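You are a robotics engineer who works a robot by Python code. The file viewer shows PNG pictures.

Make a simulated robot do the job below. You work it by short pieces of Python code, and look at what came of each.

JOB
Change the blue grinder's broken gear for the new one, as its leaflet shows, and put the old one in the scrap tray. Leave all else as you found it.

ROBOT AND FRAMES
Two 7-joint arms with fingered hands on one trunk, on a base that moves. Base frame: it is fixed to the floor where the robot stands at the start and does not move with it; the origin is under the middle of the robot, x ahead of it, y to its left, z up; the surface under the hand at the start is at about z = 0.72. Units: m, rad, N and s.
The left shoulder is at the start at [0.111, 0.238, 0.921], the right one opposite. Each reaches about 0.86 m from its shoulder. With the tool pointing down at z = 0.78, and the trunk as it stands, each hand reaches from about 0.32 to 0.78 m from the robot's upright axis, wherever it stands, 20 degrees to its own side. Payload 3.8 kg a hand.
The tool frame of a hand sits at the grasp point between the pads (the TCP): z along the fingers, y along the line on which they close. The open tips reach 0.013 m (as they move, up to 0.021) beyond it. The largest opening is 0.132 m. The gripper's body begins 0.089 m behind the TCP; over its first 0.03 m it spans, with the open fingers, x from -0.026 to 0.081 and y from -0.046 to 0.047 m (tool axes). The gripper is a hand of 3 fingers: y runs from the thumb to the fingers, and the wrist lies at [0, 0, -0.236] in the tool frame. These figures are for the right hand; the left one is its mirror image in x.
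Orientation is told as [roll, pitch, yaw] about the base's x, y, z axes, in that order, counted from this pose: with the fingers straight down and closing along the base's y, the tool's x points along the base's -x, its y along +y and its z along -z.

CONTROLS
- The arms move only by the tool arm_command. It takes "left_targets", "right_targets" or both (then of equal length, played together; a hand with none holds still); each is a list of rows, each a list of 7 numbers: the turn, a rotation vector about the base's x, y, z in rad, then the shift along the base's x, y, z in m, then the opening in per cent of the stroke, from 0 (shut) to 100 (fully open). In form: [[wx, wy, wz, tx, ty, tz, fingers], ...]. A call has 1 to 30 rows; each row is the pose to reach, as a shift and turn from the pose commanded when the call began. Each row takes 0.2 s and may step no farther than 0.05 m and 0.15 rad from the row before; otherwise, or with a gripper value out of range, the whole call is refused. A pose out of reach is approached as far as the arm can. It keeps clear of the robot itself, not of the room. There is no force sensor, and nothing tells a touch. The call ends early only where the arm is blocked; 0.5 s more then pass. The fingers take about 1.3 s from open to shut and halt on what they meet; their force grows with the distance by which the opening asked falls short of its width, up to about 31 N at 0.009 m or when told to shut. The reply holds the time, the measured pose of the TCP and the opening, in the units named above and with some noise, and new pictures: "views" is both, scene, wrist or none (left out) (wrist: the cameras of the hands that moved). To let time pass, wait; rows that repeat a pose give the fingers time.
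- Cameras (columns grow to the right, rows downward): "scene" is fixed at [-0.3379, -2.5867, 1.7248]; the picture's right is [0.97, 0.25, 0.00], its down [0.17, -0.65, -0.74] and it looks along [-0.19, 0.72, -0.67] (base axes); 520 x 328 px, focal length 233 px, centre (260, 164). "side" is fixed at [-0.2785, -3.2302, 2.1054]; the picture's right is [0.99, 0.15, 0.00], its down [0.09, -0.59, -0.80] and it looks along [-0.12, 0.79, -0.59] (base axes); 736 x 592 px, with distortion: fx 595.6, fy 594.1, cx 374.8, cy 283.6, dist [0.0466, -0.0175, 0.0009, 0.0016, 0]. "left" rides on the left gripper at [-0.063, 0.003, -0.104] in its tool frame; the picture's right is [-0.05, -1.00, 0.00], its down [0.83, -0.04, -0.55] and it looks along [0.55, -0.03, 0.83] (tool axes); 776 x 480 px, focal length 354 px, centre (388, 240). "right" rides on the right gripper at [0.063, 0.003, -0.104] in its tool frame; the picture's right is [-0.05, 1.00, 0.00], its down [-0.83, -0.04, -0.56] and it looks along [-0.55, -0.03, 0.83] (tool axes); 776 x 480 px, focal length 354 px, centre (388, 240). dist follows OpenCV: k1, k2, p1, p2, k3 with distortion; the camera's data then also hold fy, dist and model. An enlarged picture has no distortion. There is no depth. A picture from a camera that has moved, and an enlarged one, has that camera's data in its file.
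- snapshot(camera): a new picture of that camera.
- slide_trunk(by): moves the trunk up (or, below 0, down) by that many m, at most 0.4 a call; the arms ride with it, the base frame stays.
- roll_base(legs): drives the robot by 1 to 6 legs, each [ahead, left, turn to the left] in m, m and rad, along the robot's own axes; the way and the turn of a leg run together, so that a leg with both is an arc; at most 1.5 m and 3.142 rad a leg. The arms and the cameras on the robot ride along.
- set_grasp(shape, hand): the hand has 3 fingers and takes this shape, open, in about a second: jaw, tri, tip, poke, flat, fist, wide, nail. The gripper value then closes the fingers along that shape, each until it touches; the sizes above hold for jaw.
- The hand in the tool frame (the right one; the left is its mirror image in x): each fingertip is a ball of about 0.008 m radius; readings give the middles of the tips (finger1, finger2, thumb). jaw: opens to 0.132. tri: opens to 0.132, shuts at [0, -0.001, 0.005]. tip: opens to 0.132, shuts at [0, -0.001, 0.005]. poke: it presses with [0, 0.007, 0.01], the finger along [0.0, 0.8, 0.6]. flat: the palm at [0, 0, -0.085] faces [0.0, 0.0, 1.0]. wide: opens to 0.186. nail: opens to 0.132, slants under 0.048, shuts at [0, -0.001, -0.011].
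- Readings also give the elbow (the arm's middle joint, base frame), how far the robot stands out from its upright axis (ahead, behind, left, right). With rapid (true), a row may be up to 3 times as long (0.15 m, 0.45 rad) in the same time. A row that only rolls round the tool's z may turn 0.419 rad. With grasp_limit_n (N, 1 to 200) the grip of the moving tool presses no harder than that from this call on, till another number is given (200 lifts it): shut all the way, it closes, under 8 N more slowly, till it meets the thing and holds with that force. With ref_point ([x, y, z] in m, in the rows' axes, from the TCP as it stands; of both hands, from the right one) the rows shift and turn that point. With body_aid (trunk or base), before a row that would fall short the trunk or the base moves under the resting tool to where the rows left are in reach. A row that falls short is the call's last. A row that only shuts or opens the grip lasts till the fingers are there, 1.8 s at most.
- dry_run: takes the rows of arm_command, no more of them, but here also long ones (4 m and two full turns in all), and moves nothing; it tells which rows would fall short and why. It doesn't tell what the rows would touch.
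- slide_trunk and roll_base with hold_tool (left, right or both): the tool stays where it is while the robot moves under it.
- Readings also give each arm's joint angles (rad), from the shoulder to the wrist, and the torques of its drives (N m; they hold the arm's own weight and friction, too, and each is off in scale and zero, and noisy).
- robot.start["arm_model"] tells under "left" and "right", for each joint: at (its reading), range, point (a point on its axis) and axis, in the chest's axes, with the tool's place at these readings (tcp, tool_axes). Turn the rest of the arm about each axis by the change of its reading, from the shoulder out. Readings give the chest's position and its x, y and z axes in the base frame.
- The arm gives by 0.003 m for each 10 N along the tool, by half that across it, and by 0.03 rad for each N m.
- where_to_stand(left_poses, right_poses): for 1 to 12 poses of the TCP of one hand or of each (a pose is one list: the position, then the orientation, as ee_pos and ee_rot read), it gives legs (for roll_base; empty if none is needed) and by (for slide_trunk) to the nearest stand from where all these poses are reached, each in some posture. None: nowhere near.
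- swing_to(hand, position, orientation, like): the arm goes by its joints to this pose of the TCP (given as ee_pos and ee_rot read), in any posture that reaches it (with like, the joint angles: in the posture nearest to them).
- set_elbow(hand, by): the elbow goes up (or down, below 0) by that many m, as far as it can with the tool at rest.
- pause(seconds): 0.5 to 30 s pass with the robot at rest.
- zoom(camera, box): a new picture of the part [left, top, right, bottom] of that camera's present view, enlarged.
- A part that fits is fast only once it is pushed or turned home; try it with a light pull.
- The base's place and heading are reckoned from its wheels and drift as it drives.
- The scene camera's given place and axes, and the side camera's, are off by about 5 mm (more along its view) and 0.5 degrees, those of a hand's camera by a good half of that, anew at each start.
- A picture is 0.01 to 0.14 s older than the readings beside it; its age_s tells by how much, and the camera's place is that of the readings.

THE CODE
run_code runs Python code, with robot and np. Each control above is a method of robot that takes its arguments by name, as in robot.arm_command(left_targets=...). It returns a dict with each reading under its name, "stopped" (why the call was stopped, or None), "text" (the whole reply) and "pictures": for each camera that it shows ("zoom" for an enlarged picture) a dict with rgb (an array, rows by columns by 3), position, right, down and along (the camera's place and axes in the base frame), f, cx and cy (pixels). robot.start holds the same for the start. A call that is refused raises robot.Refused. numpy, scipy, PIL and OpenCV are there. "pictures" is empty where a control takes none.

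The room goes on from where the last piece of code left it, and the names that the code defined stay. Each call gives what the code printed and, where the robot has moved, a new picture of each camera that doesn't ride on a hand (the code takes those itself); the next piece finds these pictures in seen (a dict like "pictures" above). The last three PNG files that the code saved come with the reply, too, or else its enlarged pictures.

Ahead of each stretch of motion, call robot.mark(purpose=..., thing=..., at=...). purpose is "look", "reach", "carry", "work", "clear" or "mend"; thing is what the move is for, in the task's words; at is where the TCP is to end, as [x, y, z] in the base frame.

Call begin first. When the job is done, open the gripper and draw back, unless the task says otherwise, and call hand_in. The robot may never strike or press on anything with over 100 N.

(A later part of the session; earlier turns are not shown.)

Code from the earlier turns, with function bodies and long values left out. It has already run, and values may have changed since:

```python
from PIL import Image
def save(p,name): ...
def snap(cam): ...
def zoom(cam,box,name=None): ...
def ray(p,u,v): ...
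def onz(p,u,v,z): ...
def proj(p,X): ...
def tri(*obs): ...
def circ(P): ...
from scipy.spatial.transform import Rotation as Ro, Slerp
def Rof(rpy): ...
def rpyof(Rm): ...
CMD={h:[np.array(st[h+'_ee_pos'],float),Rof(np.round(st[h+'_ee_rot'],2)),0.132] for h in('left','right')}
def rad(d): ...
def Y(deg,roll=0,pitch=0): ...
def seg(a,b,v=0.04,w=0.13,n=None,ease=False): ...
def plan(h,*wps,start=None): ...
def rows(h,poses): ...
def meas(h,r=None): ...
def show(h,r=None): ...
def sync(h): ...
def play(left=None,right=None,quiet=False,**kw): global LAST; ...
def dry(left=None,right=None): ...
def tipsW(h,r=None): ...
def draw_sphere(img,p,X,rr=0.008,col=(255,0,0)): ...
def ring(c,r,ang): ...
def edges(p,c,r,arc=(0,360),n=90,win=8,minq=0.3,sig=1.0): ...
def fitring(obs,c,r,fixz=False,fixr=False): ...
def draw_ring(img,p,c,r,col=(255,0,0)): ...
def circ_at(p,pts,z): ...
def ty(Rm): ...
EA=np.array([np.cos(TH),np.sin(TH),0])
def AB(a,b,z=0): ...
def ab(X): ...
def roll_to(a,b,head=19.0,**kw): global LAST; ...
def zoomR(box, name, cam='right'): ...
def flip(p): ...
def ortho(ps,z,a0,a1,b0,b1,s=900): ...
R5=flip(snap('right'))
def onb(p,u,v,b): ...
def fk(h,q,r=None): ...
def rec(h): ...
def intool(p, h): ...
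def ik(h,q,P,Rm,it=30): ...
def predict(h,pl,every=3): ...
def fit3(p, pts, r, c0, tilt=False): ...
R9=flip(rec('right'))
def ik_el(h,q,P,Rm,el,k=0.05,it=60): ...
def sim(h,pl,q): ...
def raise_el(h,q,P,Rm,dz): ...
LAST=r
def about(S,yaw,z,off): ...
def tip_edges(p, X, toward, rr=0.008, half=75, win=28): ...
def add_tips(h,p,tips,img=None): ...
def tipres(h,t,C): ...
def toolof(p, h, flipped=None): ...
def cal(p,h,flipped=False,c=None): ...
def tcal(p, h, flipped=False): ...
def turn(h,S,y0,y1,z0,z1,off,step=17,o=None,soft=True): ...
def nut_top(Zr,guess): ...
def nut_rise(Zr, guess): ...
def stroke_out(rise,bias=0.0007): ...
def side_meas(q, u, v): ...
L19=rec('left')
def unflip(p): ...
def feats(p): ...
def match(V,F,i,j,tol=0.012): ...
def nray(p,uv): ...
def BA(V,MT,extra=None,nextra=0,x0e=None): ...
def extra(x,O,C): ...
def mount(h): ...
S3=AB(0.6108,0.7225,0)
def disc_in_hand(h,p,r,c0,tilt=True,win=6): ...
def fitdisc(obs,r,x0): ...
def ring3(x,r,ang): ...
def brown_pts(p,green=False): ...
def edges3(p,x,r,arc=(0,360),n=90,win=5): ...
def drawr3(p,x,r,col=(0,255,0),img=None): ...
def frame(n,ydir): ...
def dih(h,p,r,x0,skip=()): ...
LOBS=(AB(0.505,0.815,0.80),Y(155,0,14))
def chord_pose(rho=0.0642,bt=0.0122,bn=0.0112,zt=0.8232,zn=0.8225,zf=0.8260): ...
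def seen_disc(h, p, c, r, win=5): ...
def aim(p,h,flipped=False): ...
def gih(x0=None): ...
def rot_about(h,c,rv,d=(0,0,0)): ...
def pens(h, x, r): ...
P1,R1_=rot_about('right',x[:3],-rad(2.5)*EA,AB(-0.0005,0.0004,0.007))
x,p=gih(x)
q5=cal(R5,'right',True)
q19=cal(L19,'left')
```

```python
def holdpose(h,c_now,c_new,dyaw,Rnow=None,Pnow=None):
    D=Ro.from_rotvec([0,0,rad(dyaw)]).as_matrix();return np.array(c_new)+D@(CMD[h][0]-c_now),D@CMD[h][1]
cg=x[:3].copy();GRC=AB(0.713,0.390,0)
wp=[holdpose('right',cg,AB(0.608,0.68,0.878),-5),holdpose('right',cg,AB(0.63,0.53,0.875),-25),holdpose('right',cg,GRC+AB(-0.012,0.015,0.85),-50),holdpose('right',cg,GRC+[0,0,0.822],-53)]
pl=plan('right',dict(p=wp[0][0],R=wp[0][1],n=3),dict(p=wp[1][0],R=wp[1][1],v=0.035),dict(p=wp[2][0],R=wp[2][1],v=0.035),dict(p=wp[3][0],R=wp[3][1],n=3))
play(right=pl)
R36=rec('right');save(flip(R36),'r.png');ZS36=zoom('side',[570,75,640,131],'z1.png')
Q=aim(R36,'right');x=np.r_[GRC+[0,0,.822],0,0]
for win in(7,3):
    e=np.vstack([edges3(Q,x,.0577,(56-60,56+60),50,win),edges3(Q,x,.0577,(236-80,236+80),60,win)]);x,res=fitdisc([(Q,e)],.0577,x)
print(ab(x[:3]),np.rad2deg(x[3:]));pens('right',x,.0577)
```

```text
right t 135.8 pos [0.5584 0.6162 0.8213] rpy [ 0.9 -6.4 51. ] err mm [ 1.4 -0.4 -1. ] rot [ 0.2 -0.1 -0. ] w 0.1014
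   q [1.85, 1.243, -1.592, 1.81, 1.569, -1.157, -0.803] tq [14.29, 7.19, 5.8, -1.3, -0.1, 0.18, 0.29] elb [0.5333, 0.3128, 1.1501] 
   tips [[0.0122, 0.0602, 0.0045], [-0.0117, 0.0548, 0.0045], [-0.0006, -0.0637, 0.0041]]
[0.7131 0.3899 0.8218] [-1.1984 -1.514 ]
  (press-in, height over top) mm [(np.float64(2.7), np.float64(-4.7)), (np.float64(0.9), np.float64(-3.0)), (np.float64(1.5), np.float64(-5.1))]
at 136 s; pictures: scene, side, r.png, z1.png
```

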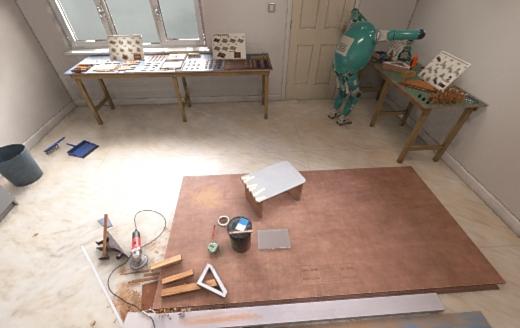

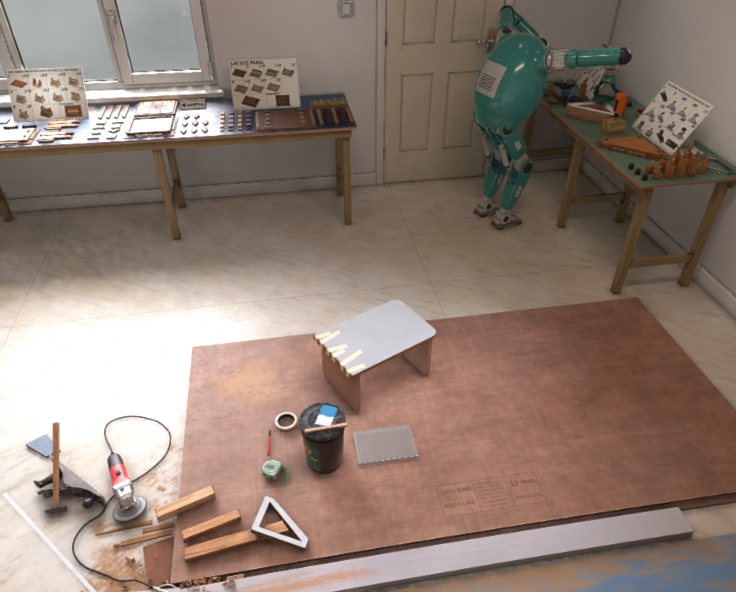

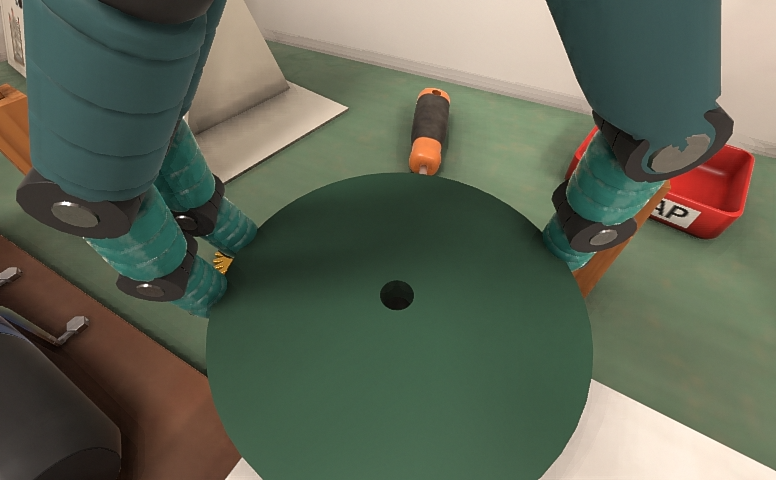

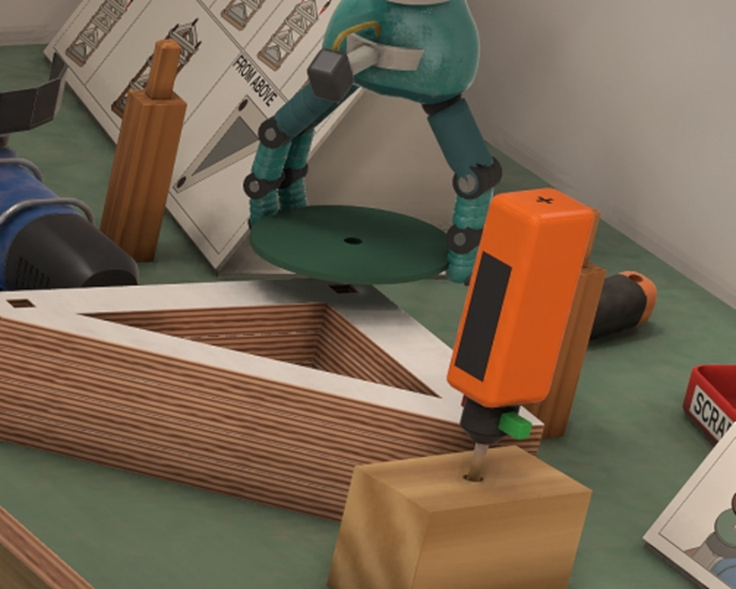

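```python
c=x[:3]+(LAST['right_ee_pos']-CMD['right'][0])*0.5
u0=proj(ZS36,c);J=(proj(ZS36,c-[0,0,.03])-u0)/.03;d=np.array([343-353,289-240.5]);dz=d@J/(J@J);print('gap top-to-top',dz,'residual px',d-J*dz,'frame top',c[2]-.001-dz)
drop=dz-0.010
play(right=plan('right',dict(d=[0,0,-drop+0.0002],v=0.008,ease=True)))
Q=aim(snap('right'),'right');x2=x.copy();x2[2]-=drop
for win in(7,3):
    e=np.vstack([edges3(Q,x2,.0577,(56-60,56+60),50,win),edges3(Q,x2,.0577,(236-80,236+80),60,win)]);x2,res=fitdisc([(Q,e)],.0577,x2)
print(ab(x2[:3]),np.rad2deg(x2[3:]));pens('right',x2,.0577)
ZS37=zoom('side',[580,85,630,125],'z1.png')
```

```text
gap top-to-top 0.02902093760647308 residual px [0.9092 0.2054] frame top 0.7912884279149455
right t 136.8 pos [0.5577 0.6163 0.8041] rpy [ 0.7 -6.4 51. ] err mm [ 0.7 -0.3  0.7] rot [ 0.1 -0.2 -0. ] w 0.1013
   q [1.815, 1.225, -1.599, 1.798, 1.539, -1.129, -0.796] tq [14.28, 8.16, 5.69, -1.32, 0.14, 0.21, 0.12] elb [0.534, 0.3136, 1.1395] 
   tips [[0.0122, 0.0602, 0.0045], [-0.0117, 0.0548, 0.0045], [-0.0006, -0.0637, 0.0041]]
[0.7131 0.3899 0.8038] [0.2797 0.1351]
  (press-in, height over top) mm [(np.float64(2.6), np.float64(-5.4)), (np.float64(0.8), np.float64(-2.8)), (np.float64(1.5), np.float64(-5.1))]
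at 137 s; pictures: scene, side, z1.png
```

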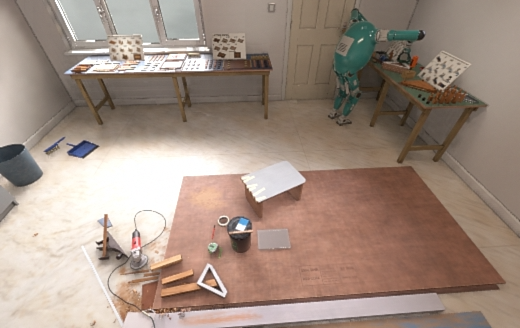

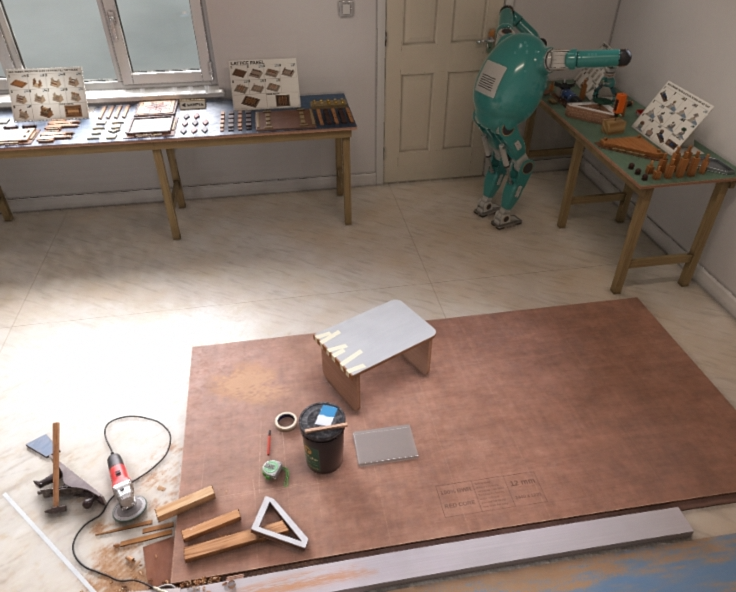

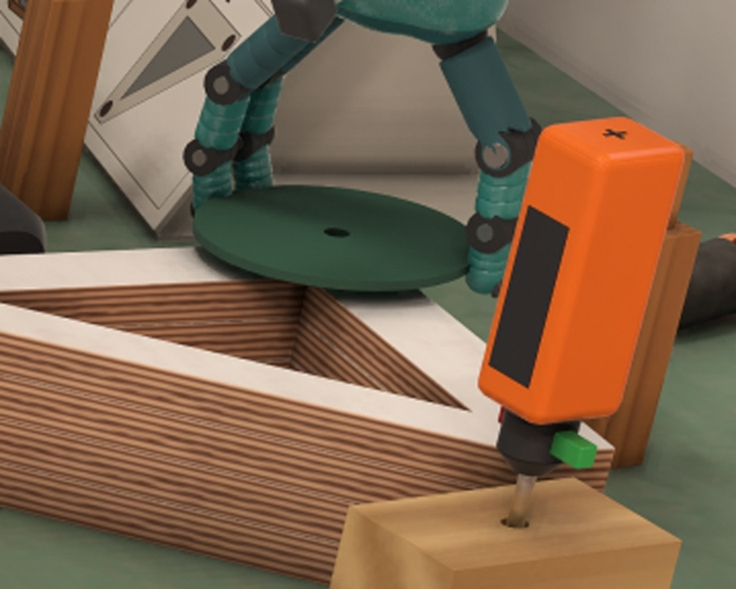

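```python
GRPOSE=(CMD['right'][0].copy(),CMD['right'][1].copy())
robot.mark(purpose='clear',thing='green disc',at=list(AB(0.62,0.48,0.90)))
play(right=plan('right',dict(o=0.128,n=1)),quiet=True)
R38=rec('right');Q=aim(R38,'right');xg=x2.copy()
for win in(7,3):
    e=np.vstack([edges3(Q,xg,.0577,(56-60,56+60),50,win),edges3(Q,xg,.0577,(236-80,236+80),60,win)]);xg,res=fitdisc([(Q,e)],.0577,xg)
print('green rests',ab(xg[:3]),np.rad2deg(xg[3:]))
play(right=plan('right',dict(d=[0,0,0.035],v=0.018),dict(p=AB(0.62,0.48,0.90),R=Y(40),v=0.035)),quiet=True)
R39=rec('right');save(flip(R39),'r.png')
ZL39=zoomR([295,5,495,150],'z1.png','left');q=cal(ZL39,'left',True)
robot.mark(purpose='reach',thing='spacer',at=list(S3+[0,0,0.819]))
OFFS=(0,0.0025)
pl=plan('left',dict(p=AB(0.53,0.80,0.86),R=Y(140,0,8),o=0.09),dict(p=about(S3,109,0.862,OFFS),R=Y(109),o=0.046))
play(left=pl)
L40=rec('left');save(L40,'l.png');ZL40=zoom('left',[260,60,520,260],'z2.png')
```

```text
green rests [0.7131 0.39   0.8037] [0.2242 0.025 ]
left t 142.1 pos [0.3457 0.8824 0.8627] rpy [  0.3   0.1 108.9] err mm [ 1.  -0.4  0.7] rot [-0.1  0.3 -0.1] w 0.0484
   q [2.201, 0.897, -1.876, 1.62, -1.232, 1.155, 0.698] tq [21.28, 3.12, 7.83, -0.85, -0.13, -0.04, 0.0] elb [0.0778, 0.956, 1.2078] 
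   tips [[-0.0123, 0.0324, 0.0053], [0.0119, 0.0327, 0.0051], [0.0002, -0.0336, 0.0034]]
at 142 s; pictures: scene, side, z1.png, l.png, z2.png
```

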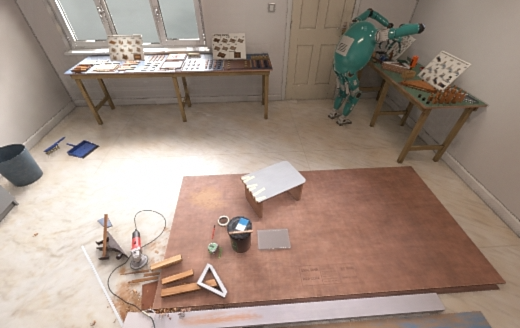

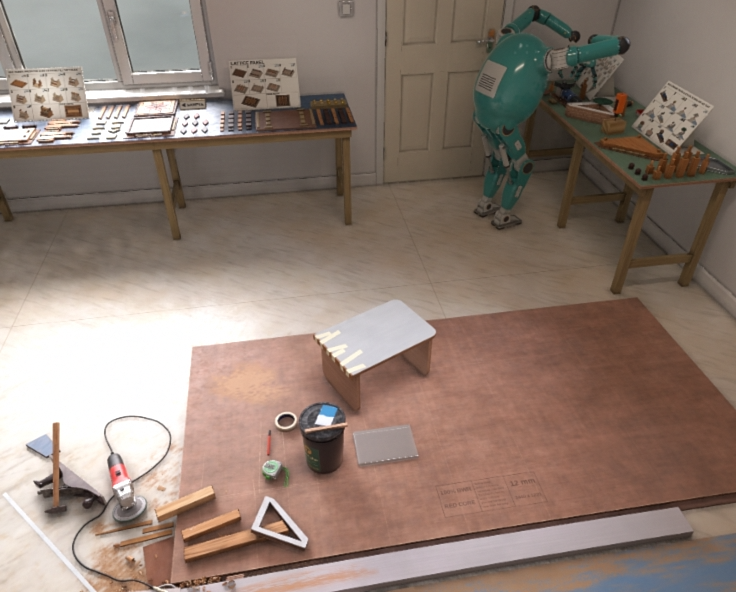

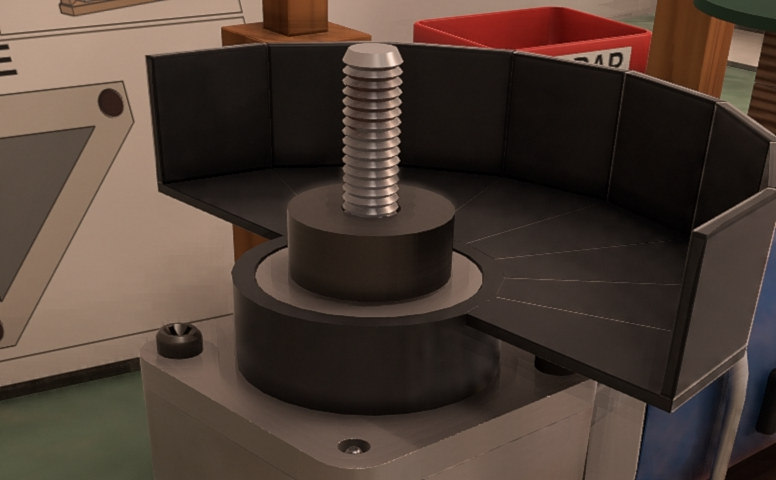

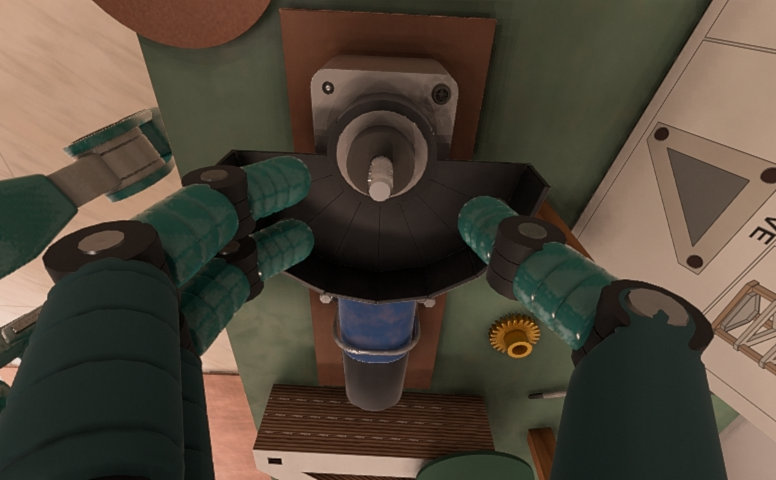

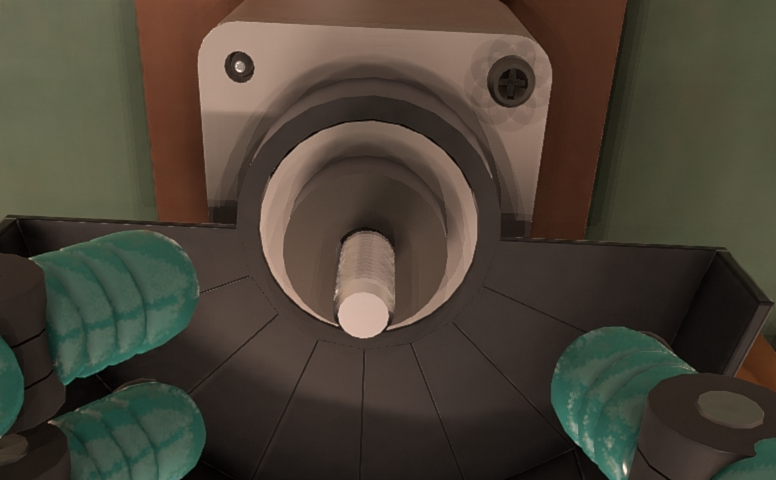

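```python
qa=cal(ZL39,'left',True);qb=cal(ZL40,'left')
def rel(X): return (ab(np.array(X)-S3)*1e3).round(1)
for n,(a,b) in dict(spindle=((373,49),(364,315)),screw=((179,329),(511,85)),pin=((353,446),(239.5,66.5)),endA=((694,234),(8,216)),endB=((147,56),(774,304))).items():
    X,e=tri((qa,*a),(qb,*b));print(n,rel(X),e)
def two(ptsa,ptsb,z):
    ca,ra=circ_at(qa,ptsa,z);cb,rb=circ_at(qb,ptsb,z);c,r,e=fitring([(qa,edges(qa,ca,ra,win=3)),(qb,edges(qb,cb,rb,win=3))],cb,rb);print(rel(c),round(r*1e3,2),round(e,2));return c,r
print('spacer top');two([(287,209),(371,185),(455,210),(371,236)],[(285,255),(365,174),(446,255),(400,322)],.816)
print('boss top');two([(256,275),(483,278),(370,317),(300,305),(440,306)],[(260,225),(370,121),(477,230),(290,300),(440,305)],.805)
print('collar top');two([(233,277),(370,325),(290,315),(450,318)],[(237,210),(372,95),(500,220),(280,125),(465,130)],.805)
print([side_meas(qa,u,v) for u,v in[(238,365),(290,275)]])
print('cover corners',[rel(onz(qb,u,v,.787)) for u,v in[(198,60),(240,20),(510,34),(552,80),(208,215),(535,225)]])
```

```text
spindle [  0.7  -0.3 839.6] [0.0, 0.0]
screw [ 26.4  25.9 791.5] [0.0, 0.0]
pin [-25.5  25.9 787.5] [0.0, 0.0]
endA [-64.2   3.2 825. ] [0.0058, 0.0058]
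endB [ 71.2  -0.6 827.2] [0.0002, 0.0002]
spacer top
[  0.3  -0.2 815.1] 15.0 0.06
boss top
[  0.7  -0.2 803.5] 21.05 0.06
collar top
[  0.6  -0.  803.7] 25.34 0.13
[(np.float64(0.0254), np.float64(0.7869)), (np.float64(0.0149), np.float64(0.8035))]
cover corners [array([-33.5,  26.6, 787. ]), array([-25.1,  34. , 787. ]), array([ 25.7,  34.1, 787. ]), array([ 34.9,  26.4, 787. ]), array([-33.6,  -4. , 787. ]), array([ 35.8,  -2.7, 787. ])]
at 142 s; pictures: none, as the robot has not moved
```

```python
S3=AB(0.6112,0.7224,0)
play(left=plan('left',dict(p=about(S3,109,0.8183,OFFS),v=0.016,ease=True),dict(o=0,n=1)),grasp_limit_n=8)
Z41=zoom('left',[270,120,510,310],'z1.png')
robot.mark(purpose='carry',thing='spacer',at=list(AB(0.70,0.835,0.735)))
play(left=plan('left',dict(z=0.866,v=0.012,ease=True)))
Z42=zoom('left',[270,120,510,310],'z2.png')
```

```text
left t 144.1 pos [0.3442 0.8816 0.8185] rpy [  0.2   0.2 108.9] err mm [-0.9 -1.2  0.2] rot [-0.2  0.1 -0.1] w 0.0317
   q [2.129, 0.853, -1.92, 1.6, -1.279, 1.068, 0.714] tq [21.29, 3.38, 7.27, -1.26, -0.06, -0.06, -0.06] elb [0.0892, 0.9559, 1.1896] 
   tips [[-0.012, 0.0266, 0.0066], [0.0113, 0.024, 0.0048], [0.0001, -0.0253, 0.0042]]
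left t 145.8 pos [0.3455 0.8821 0.8671] rpy [  0.2   0.2 108.9] err mm [ 0.4 -0.7  1.1] rot [-0.2  0.1 -0.1] w 0.0106
   q [2.197, 0.897, -1.88, 1.618, -1.229, 1.152, 0.696] tq [21.68, 2.88, 8.15, -1.23, 0.07, 0.08, 0.02] elb [0.077, 0.9579, 1.2183] 
   tips [[-0.0124, 0.0158, 0.0043], [0.0114, 0.0113, 0.0053], [0.0002, -0.0106, 0.0026]]
at 146 s; pictures: scene, side, z1.png, z2.png
```

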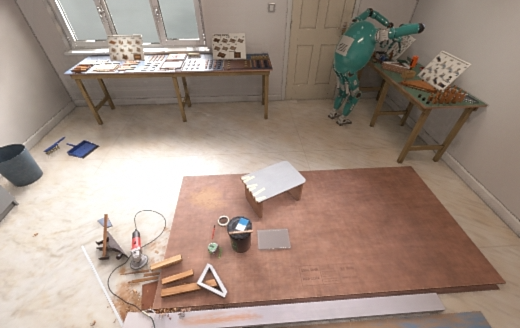

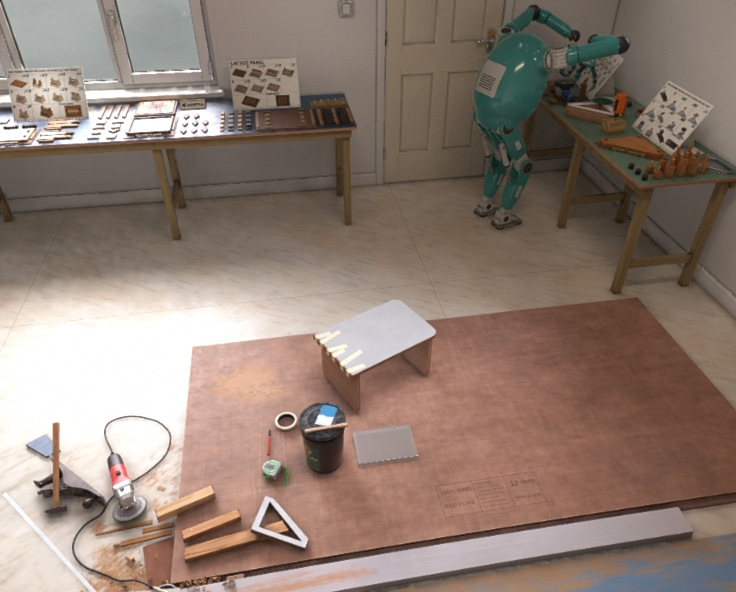

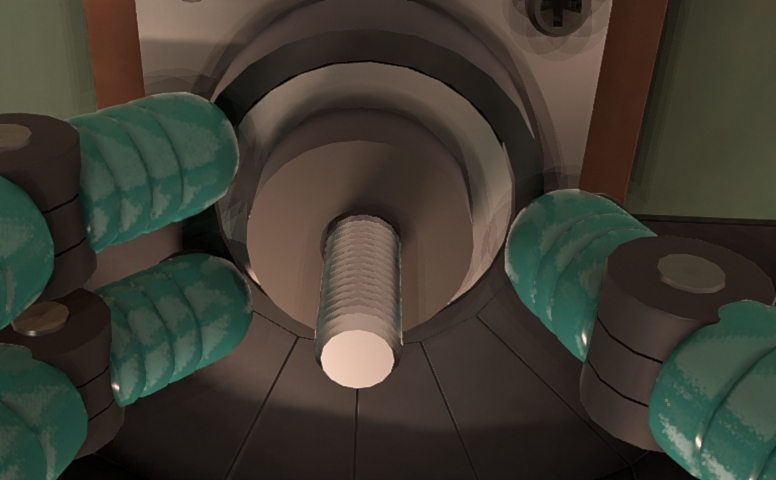

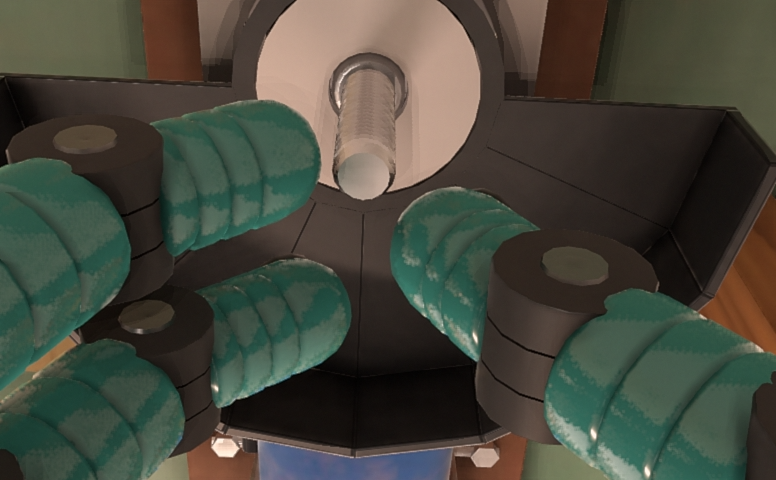

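```python
L43=snap('left');save(L43,'l.png');R43=flip(snap('right'));save(R43,'r.png');zoom('side',[535,60,625,132],'z1.png')
```

```text
at 146 s; pictures: l.png, r.png, z1.png
```

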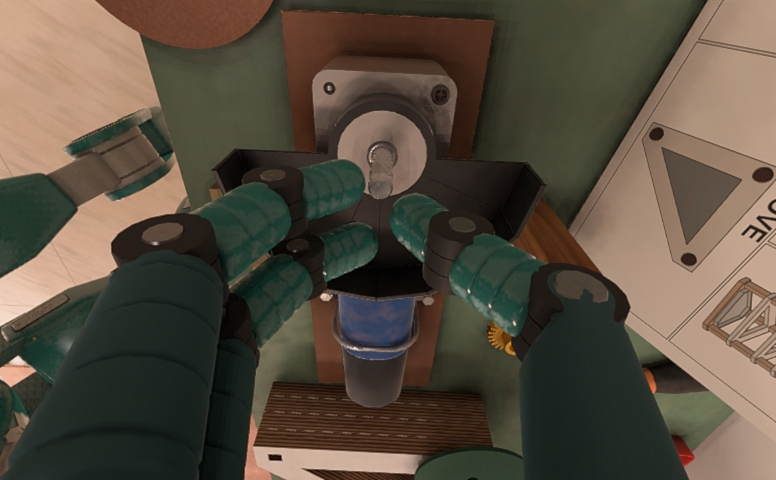

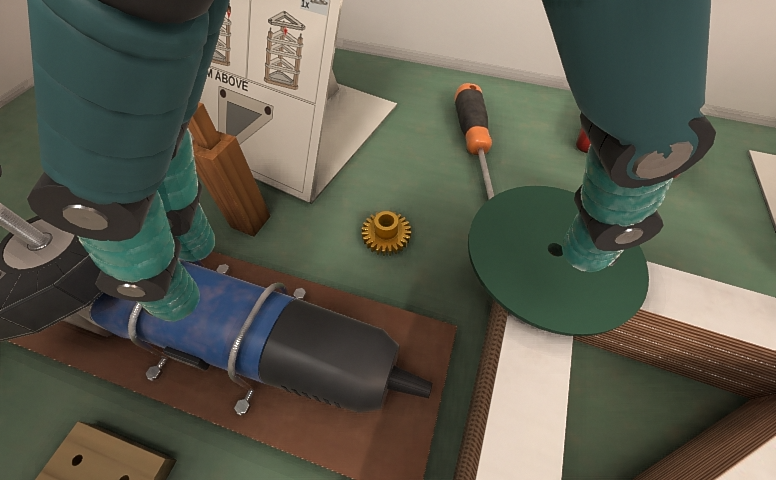

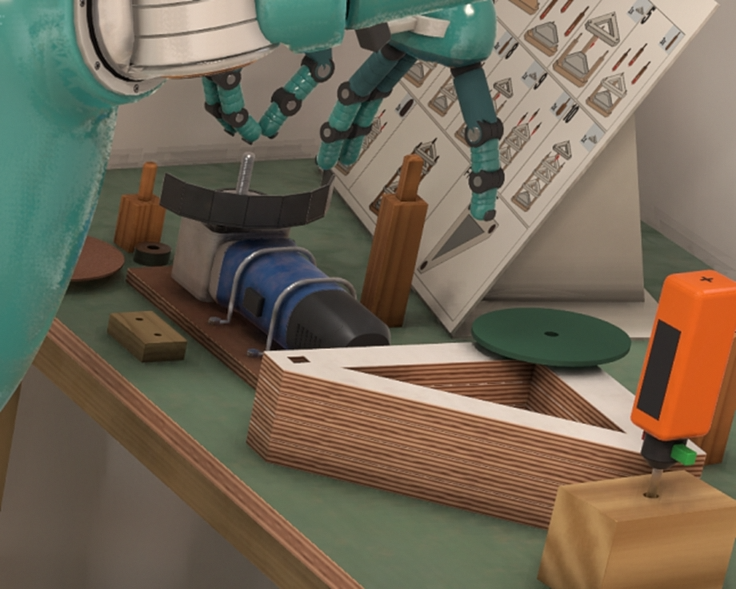

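```python
ZS43=zoom('side',[535,75,585,115],'z2.png')
robot.mark(purpose='mend',thing='spacer (fell on the table)',at=list(AB(0.56,0.81,0.85)))
play(left=plan('left',dict(p=AB(0.565,0.805,0.858),R=Y(135),o=0.11,v=0.03)))
L44=rec('left');save(L44,'l.png')
Image.fromarray(ortho([cal(L44,'left')],.732,0.47,0.70,0.72,0.92,s=3000)).save('z1.png')
```

```text
left t 147.5 pos [0.2727 0.9441 0.8582] rpy [ -0.1   0.3 135. ] err mm [ 0.6 -1.   0.2] rot [-0.1 -0.3  0. ] w 0.0994
   q [2.238, 1.141, -2.004, 1.78, -1.26, 1.084, 1.042] tq [18.18, 1.3, 7.68, -1.32, 0.06, 0.1, -0.06] elb [0.0092, 0.988, 1.2249] 
   tips [[-0.0113, 0.0605, 0.0057], [0.0118, 0.0603, 0.0066], [-0.0001, -0.061, 0.0041]]
at 148 s; pictures: scene, side, z2.png, l.png, z1.png
```

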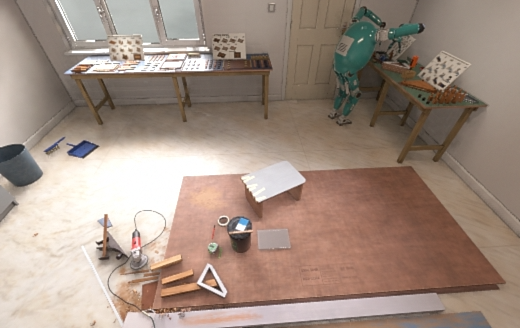

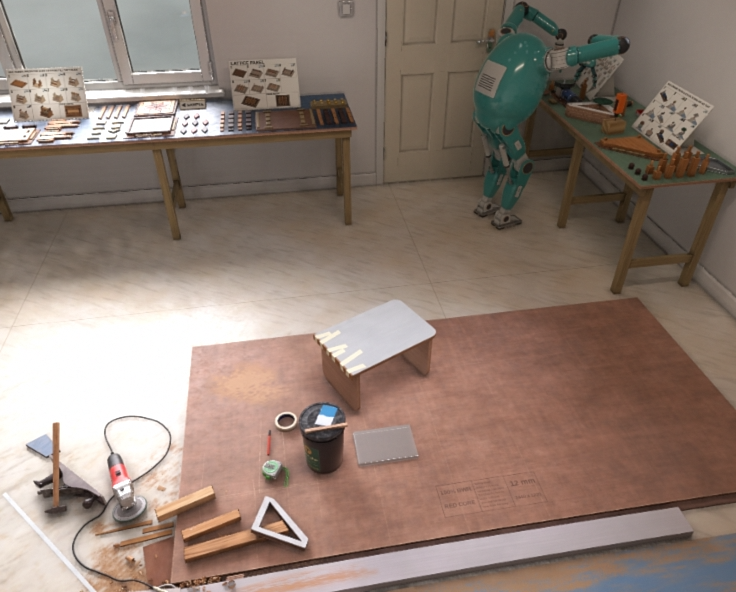

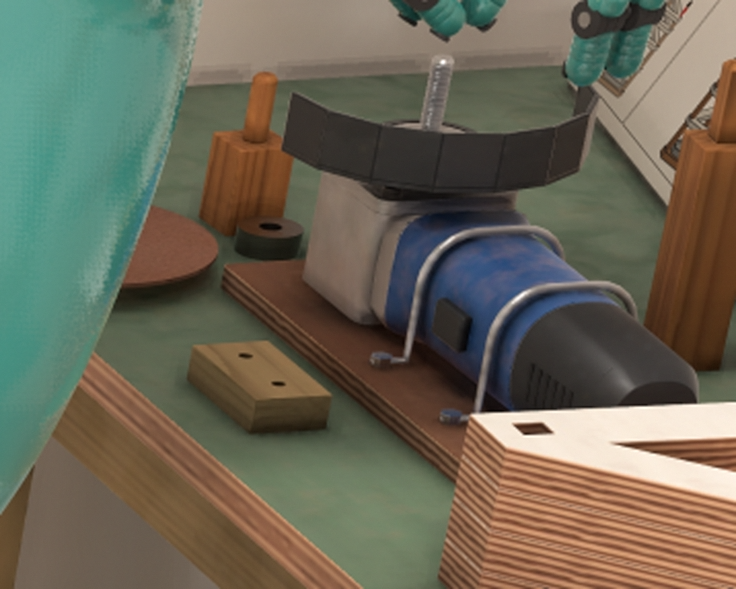

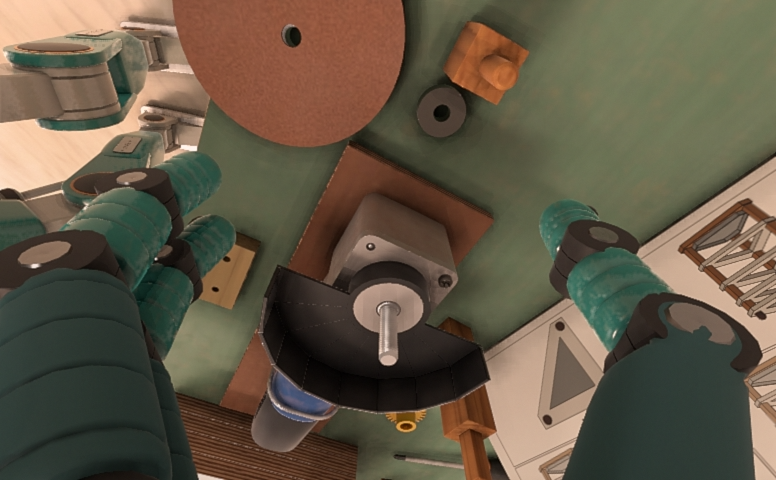

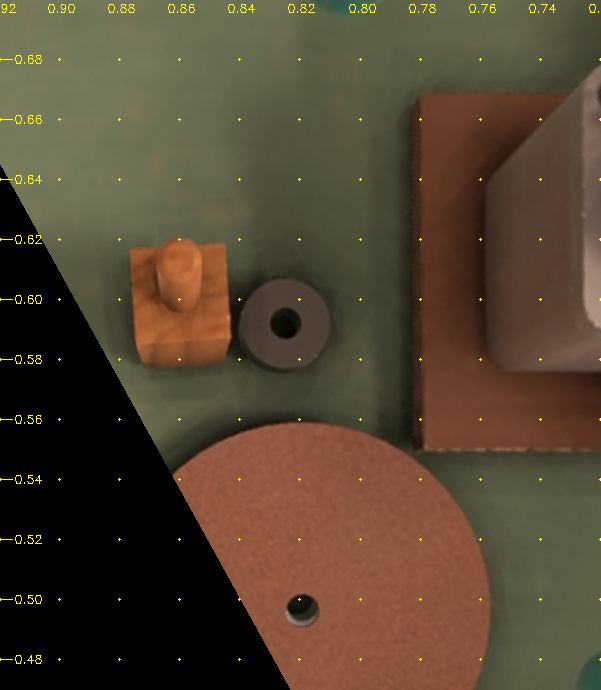

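```python
SPC=onz(cal(L44,'left'),441,113,0.732);print('spacer',ab(SPC))
def ona(p,u,v,a):
    o,d=ray(p,u,v);return o+d*(a-o@EA)/(d@EA)
print('wire',ab(tri((cal(R9,'right',True),393,245),(ZS43,490,229))[0]),'wire2',ab(tri((cal(R9,'right',True),400,305),(cal(L40,'left'),376,353))[0]))
robot.mark(purpose='clear',thing='spacer',at=list(LOBS[0]))
pl=plan('left',dict(p=AB(0.515,0.815,0.83),R=Y(150,0,9),o=0.132,v=0.03),dict(p=LOBS[0],R=LOBS[1],v=0.02))
play(left=pl,quiet=True);print(ab(np.array(LAST['left_elbow'])))
RG=Ro.from_rotvec(-rad(3.7)*EA).as_matrix()@Y(19.9)
PG=S3+AB(0.0003,-0.0237+0.0008,0.8078)
robot.mark(purpose='reach',thing='guard',at=list(PG))
pl=plan('right',dict(p=AB(0.612,0.64,0.895),R=Y(24),o=0.112,v=0.045),dict(p=PG+[0,0,0.055],R=RG,o=0.108,v=0.03))
play(right=pl)
R45=rec('right');save(flip(R45),'r.png');zoomR([255,0,555,170],'z1.png','left')
```

```text
spacer [0.5918 0.8249 0.732 ]
wire [0.6114 0.6207 0.802 ] wire2 [0.6121 0.5682 0.7912]
[0.2495 0.9799 1.1999]
right t 151.1 pos [0.35   0.8607 0.864 ] rpy [-3.9  0.2 20.1] err mm [-0.4  0.2  1.2] rot [-0.2  0.   0.2] w 0.1088
   q [2.105, 0.297, -1.562, 1.072, 1.798, -1.457, -0.054] tq [18.33, 8.6, 4.13, -0.92, -0.05, 0.2, 0.22] elb [0.4021, 0.5852, 1.1458] 
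   tips [[0.0114, 0.0619, 0.0052], [-0.0112, 0.0624, 0.0066], [-0.0006, -0.0628, 0.0039]]
at 151 s; pictures: scene, side, r.png, z1.png
```

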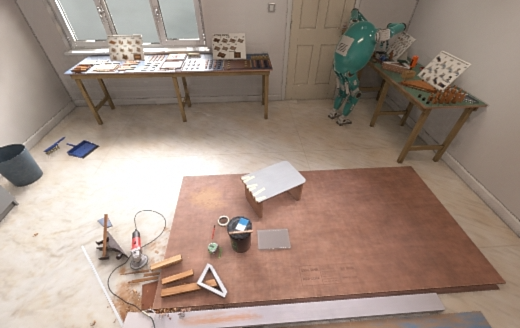

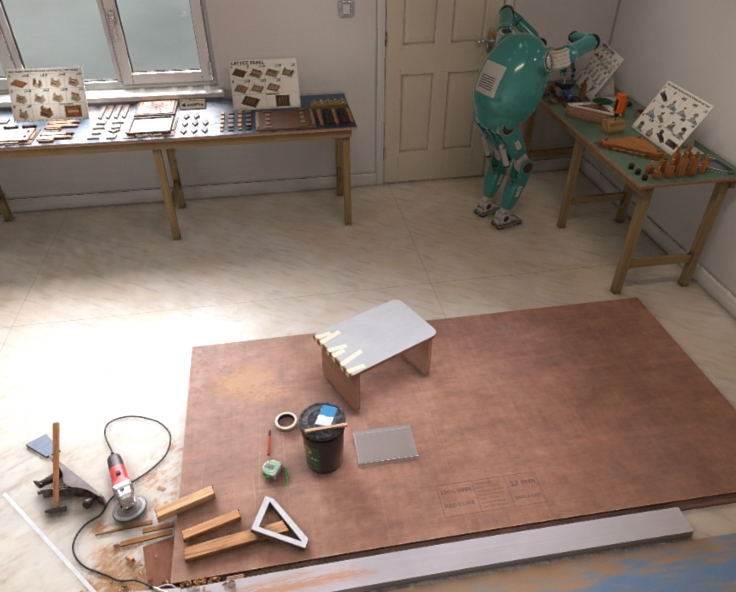

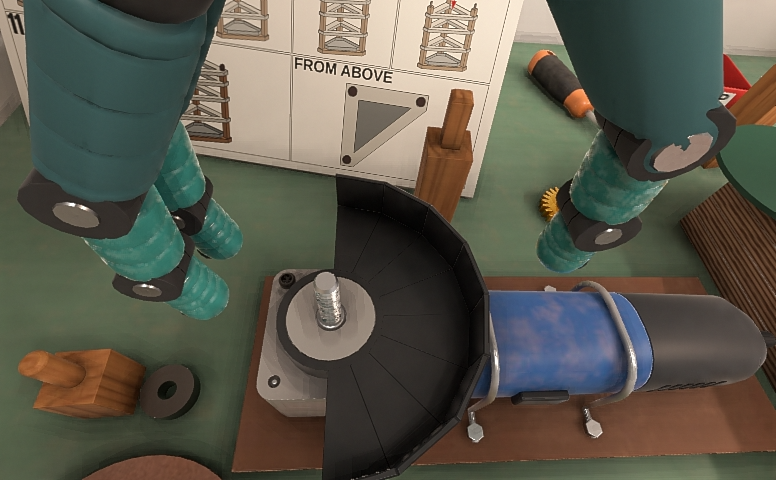

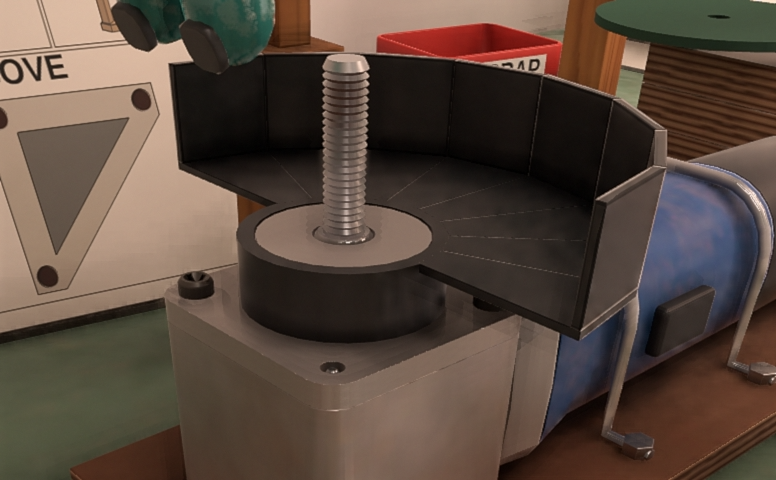

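```python
q=cal(R45,'right',True);q=cal(flip(R45),'right',True)
print('wire',ab(onz(q,495,350,.792)),'vertex',rel(onz(q,490,355,.8285)),'ends',rel(onz(q,336,175,.8285)),'spindle',rel(onz(q,326,281,.84)))
c=np.r_[S3[:2],.8035];print('boss',rel(fitring([(q,edges(q,c,.021,win=3))],c,.021,fixz=True)[0]))
play(right=plan('right',dict(p=PG,v=0.016,ease=True)),quiet=True);zoomR([255,0,555,170],'z2.png','left')
play(right=plan('right',dict(o=0.05,n=1)),grasp_limit_n=22)
print([rel(t) for t in tipsW('right')])
R46=rec('right');save(flip(R46),'r.png');zoomR([255,0,555,170],'z1.png','left')
```

```text
wire [0.5976 0.64   0.792 ] vertex [-26.2 -65.8 828.5] ends [ 68.8  -1.  828.5] spindle [  0.3  -1.  840. ]
boss [  0.4  -0.7 803.5]
right t 153.9 pos [0.3502 0.8597 0.8092] rpy [-3.6  0.1 20.3] err mm [-0.2 -0.8  1.4] rot [0.1 0.1 0.4] w 0.0876
   q [2.012, 0.258, -1.588, 1.044, 1.728, -1.388, -0.058] tq [18.26, 8.92, 4.69, -1.07, 0.02, -0.1, 0.31] elb [0.4037, 0.5908, 1.1108] 
   tips [[0.0121, 0.0519, 0.0055], [-0.0119, 0.0514, 0.0049], [0.0002, -0.052, 0.0053]]
[array([-13.5,  27.6, 800.5]), array([ 10.6,  27.7, 801.1]), array([  0.8, -75.8, 807.1])]
at 154 s; pictures: scene, side, z2.png, r.png, z1.png
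```

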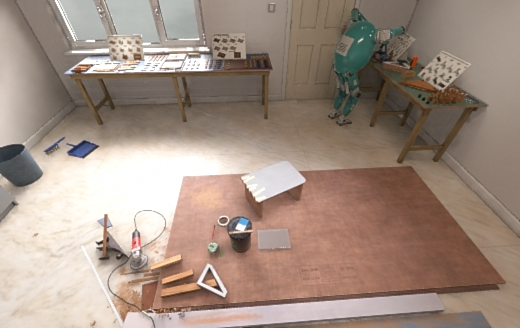

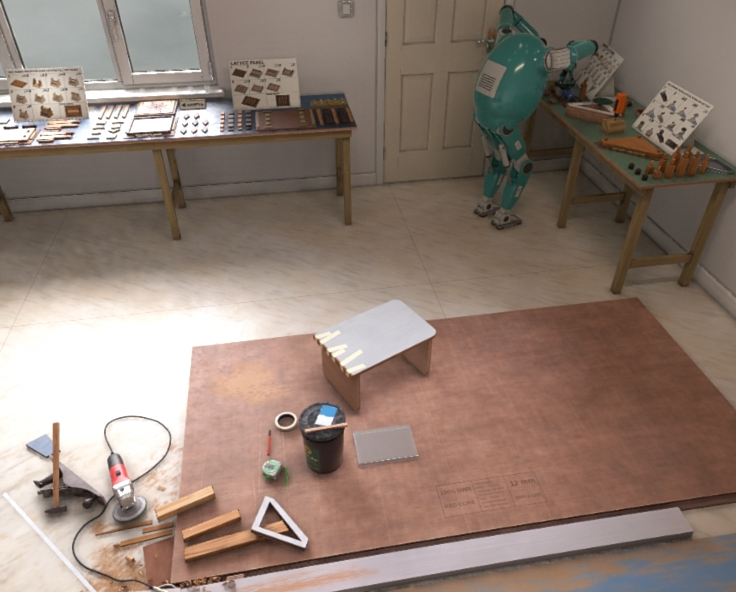

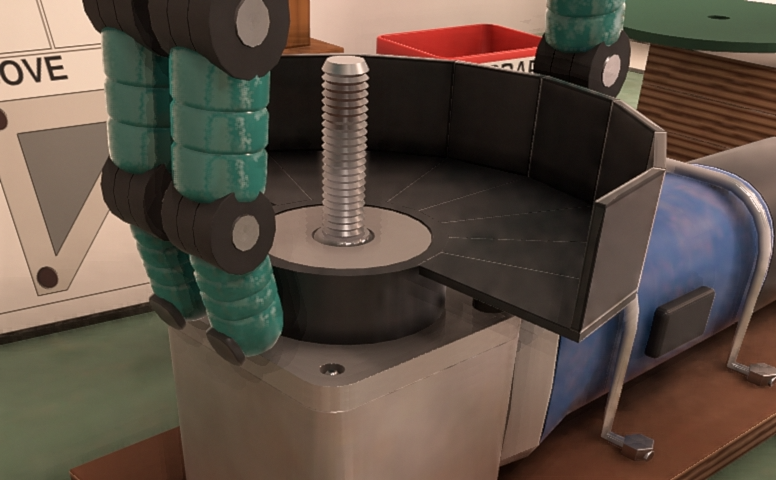

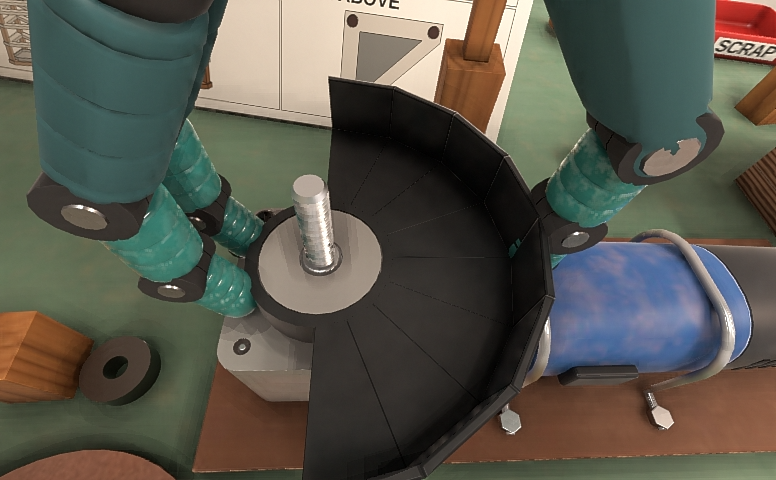

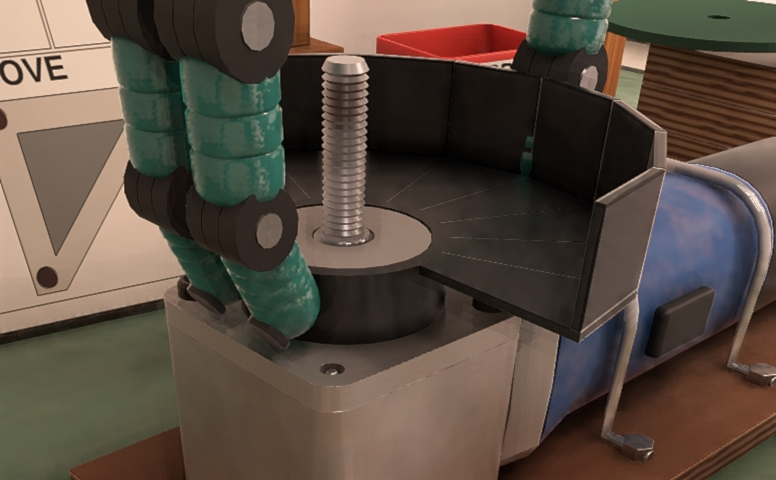

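```python
robot.mark(purpose='work',thing='guard (unclip)',at=list(PG+[0,0,0.009]))
play(right=plan('right',dict(d=[0,0,0.009],n=5)))
R47=rec('right');save(flip(R47),'r.png');zoomR([255,0,555,170],'z1.png','left')
```

```text
right t 155.2 pos [0.3511 0.8592 0.817 ] rpy [-3.7  0.2 20.1] err mm [ 0.7 -1.3  0.2] rot [-0.1  0.1  0.2] w 0.0868
   q [2.026, 0.265, -1.578, 1.049, 1.735, -1.403, -0.056] tq [19.5, 8.37, 4.03, -1.57, 0.09, -0.06, 0.19] elb [0.4039, 0.5884, 1.116] 
   tips [[0.0121, 0.0519, 0.0055], [-0.0119, 0.0514, 0.0049], [0.0, -0.052, 0.004]]
at 155 s; pictures: scene, side, r.png, z1.png
```

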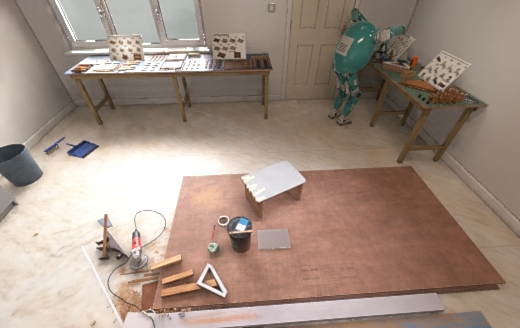

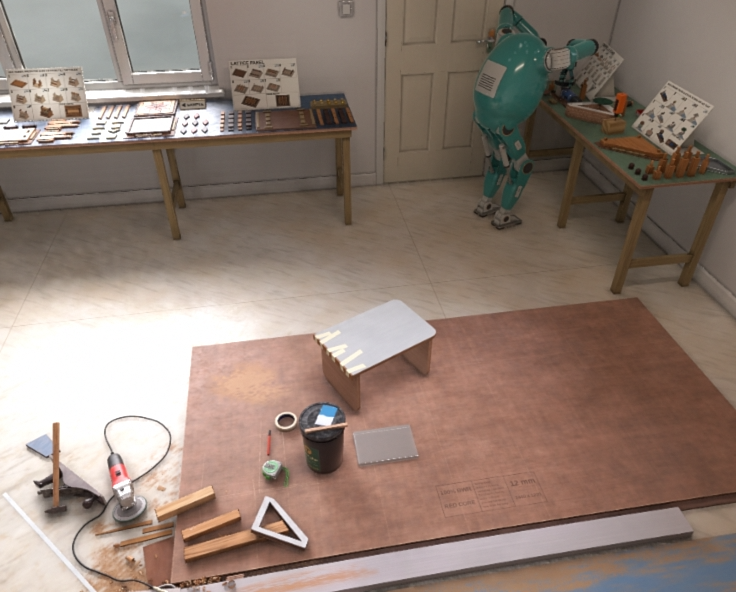

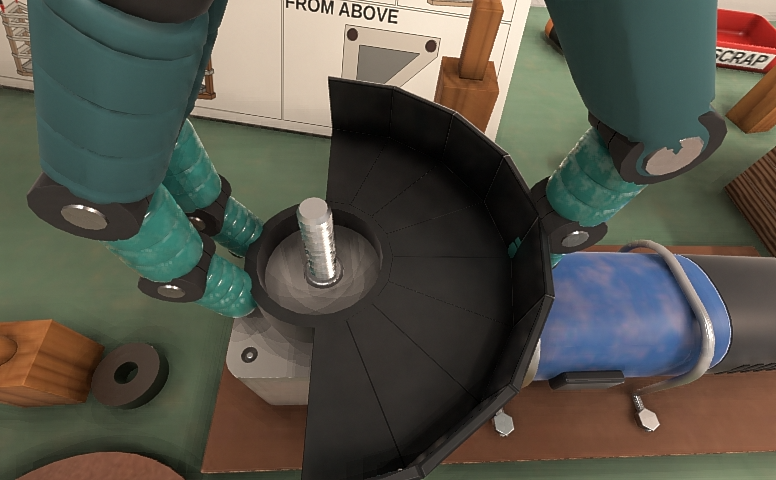

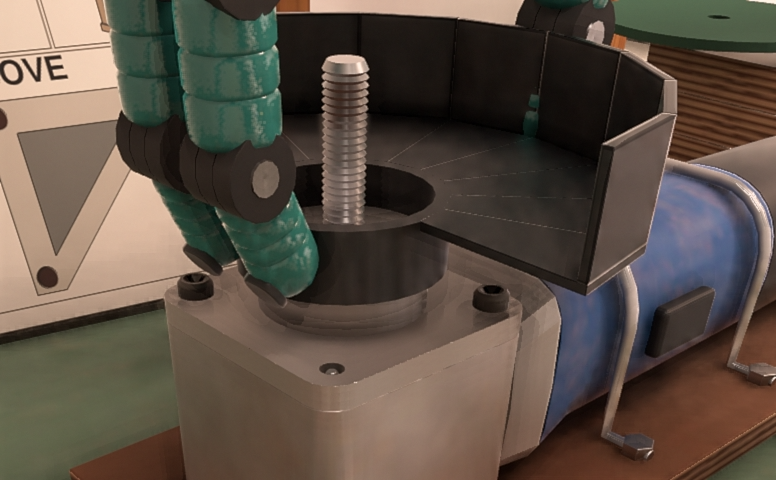

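```python
GUD=AB(0.535,0.235,0)-S3
robot.mark(purpose='carry',thing='guard',at=list(PG+GUD+[0,0,-0.0665]))
pl=plan('right',dict(d=[0,0,0.012],n=2),dict(z=0.874,v=0.02),dict(p=PG+AB(-0.03,-0.10,0.075),v=0.04),dict(p=PG+GUD+AB(0,0.05,0.06),v=0.048),dict(p=PG+GUD+[0,0,0.0],v=0.035),dict(d=[0,0,-0.04],v=0.025))
predict('right',pl,5)
play(right=pl,grasp_limit_n=15)
R48=rec('right');save(flip(R48),'r.png')
```

```text
0 [0.6115 0.6995 0.8228] [ 2.03  0.27 -1.57  1.05  1.74 -1.41 -0.05] elb [0.573 0.425 1.12 ] 0.0000
5 [0.6015 0.6662 0.8769] [ 2.1   0.43 -1.53  1.3   1.77 -1.46  0.05] elb [0.593 0.386 1.159] 0.0000
10 [0.5642 0.473  0.8772] [ 2.04  1.01 -1.55  2.11  1.7  -1.38  0.27] elb [0.62  0.203 1.183] 0.0000
15 [0.5353 0.2621 0.8678] [ 1.92  1.77 -1.65  2.51  1.57 -1.32 -0.04] elb [ 0.498 -0.005  1.196] 0.0265
20 [0.5353 0.2121 0.7678] [ 1.68  1.78 -1.86  2.49  1.19 -1.07 -0.07] elb [ 0.493 -0.016  1.173] 0.0000
right t 160.3 pos [0.4186 0.4434 0.8679] rpy [-4.   0.1 20. ] err mm [-18.5  68.6 100.1] rot [-0.2 -0.1  0.1] w 0.0862
   q [2.686, 1.52, -2.532, 2.512, 1.592, -1.033, 0.017] tq [7.73, -2.04, 3.15, -1.08, -0.16, 0.1, 0.23] elb [0.4739, 0.2201, 1.2713] 
   tips [[0.0116, 0.0505, 0.0055], [-0.0119, 0.0514, 0.0049], [0.0, -0.0536, 0.0039]]
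at 160 s; pictures: scene, side, r.png
```

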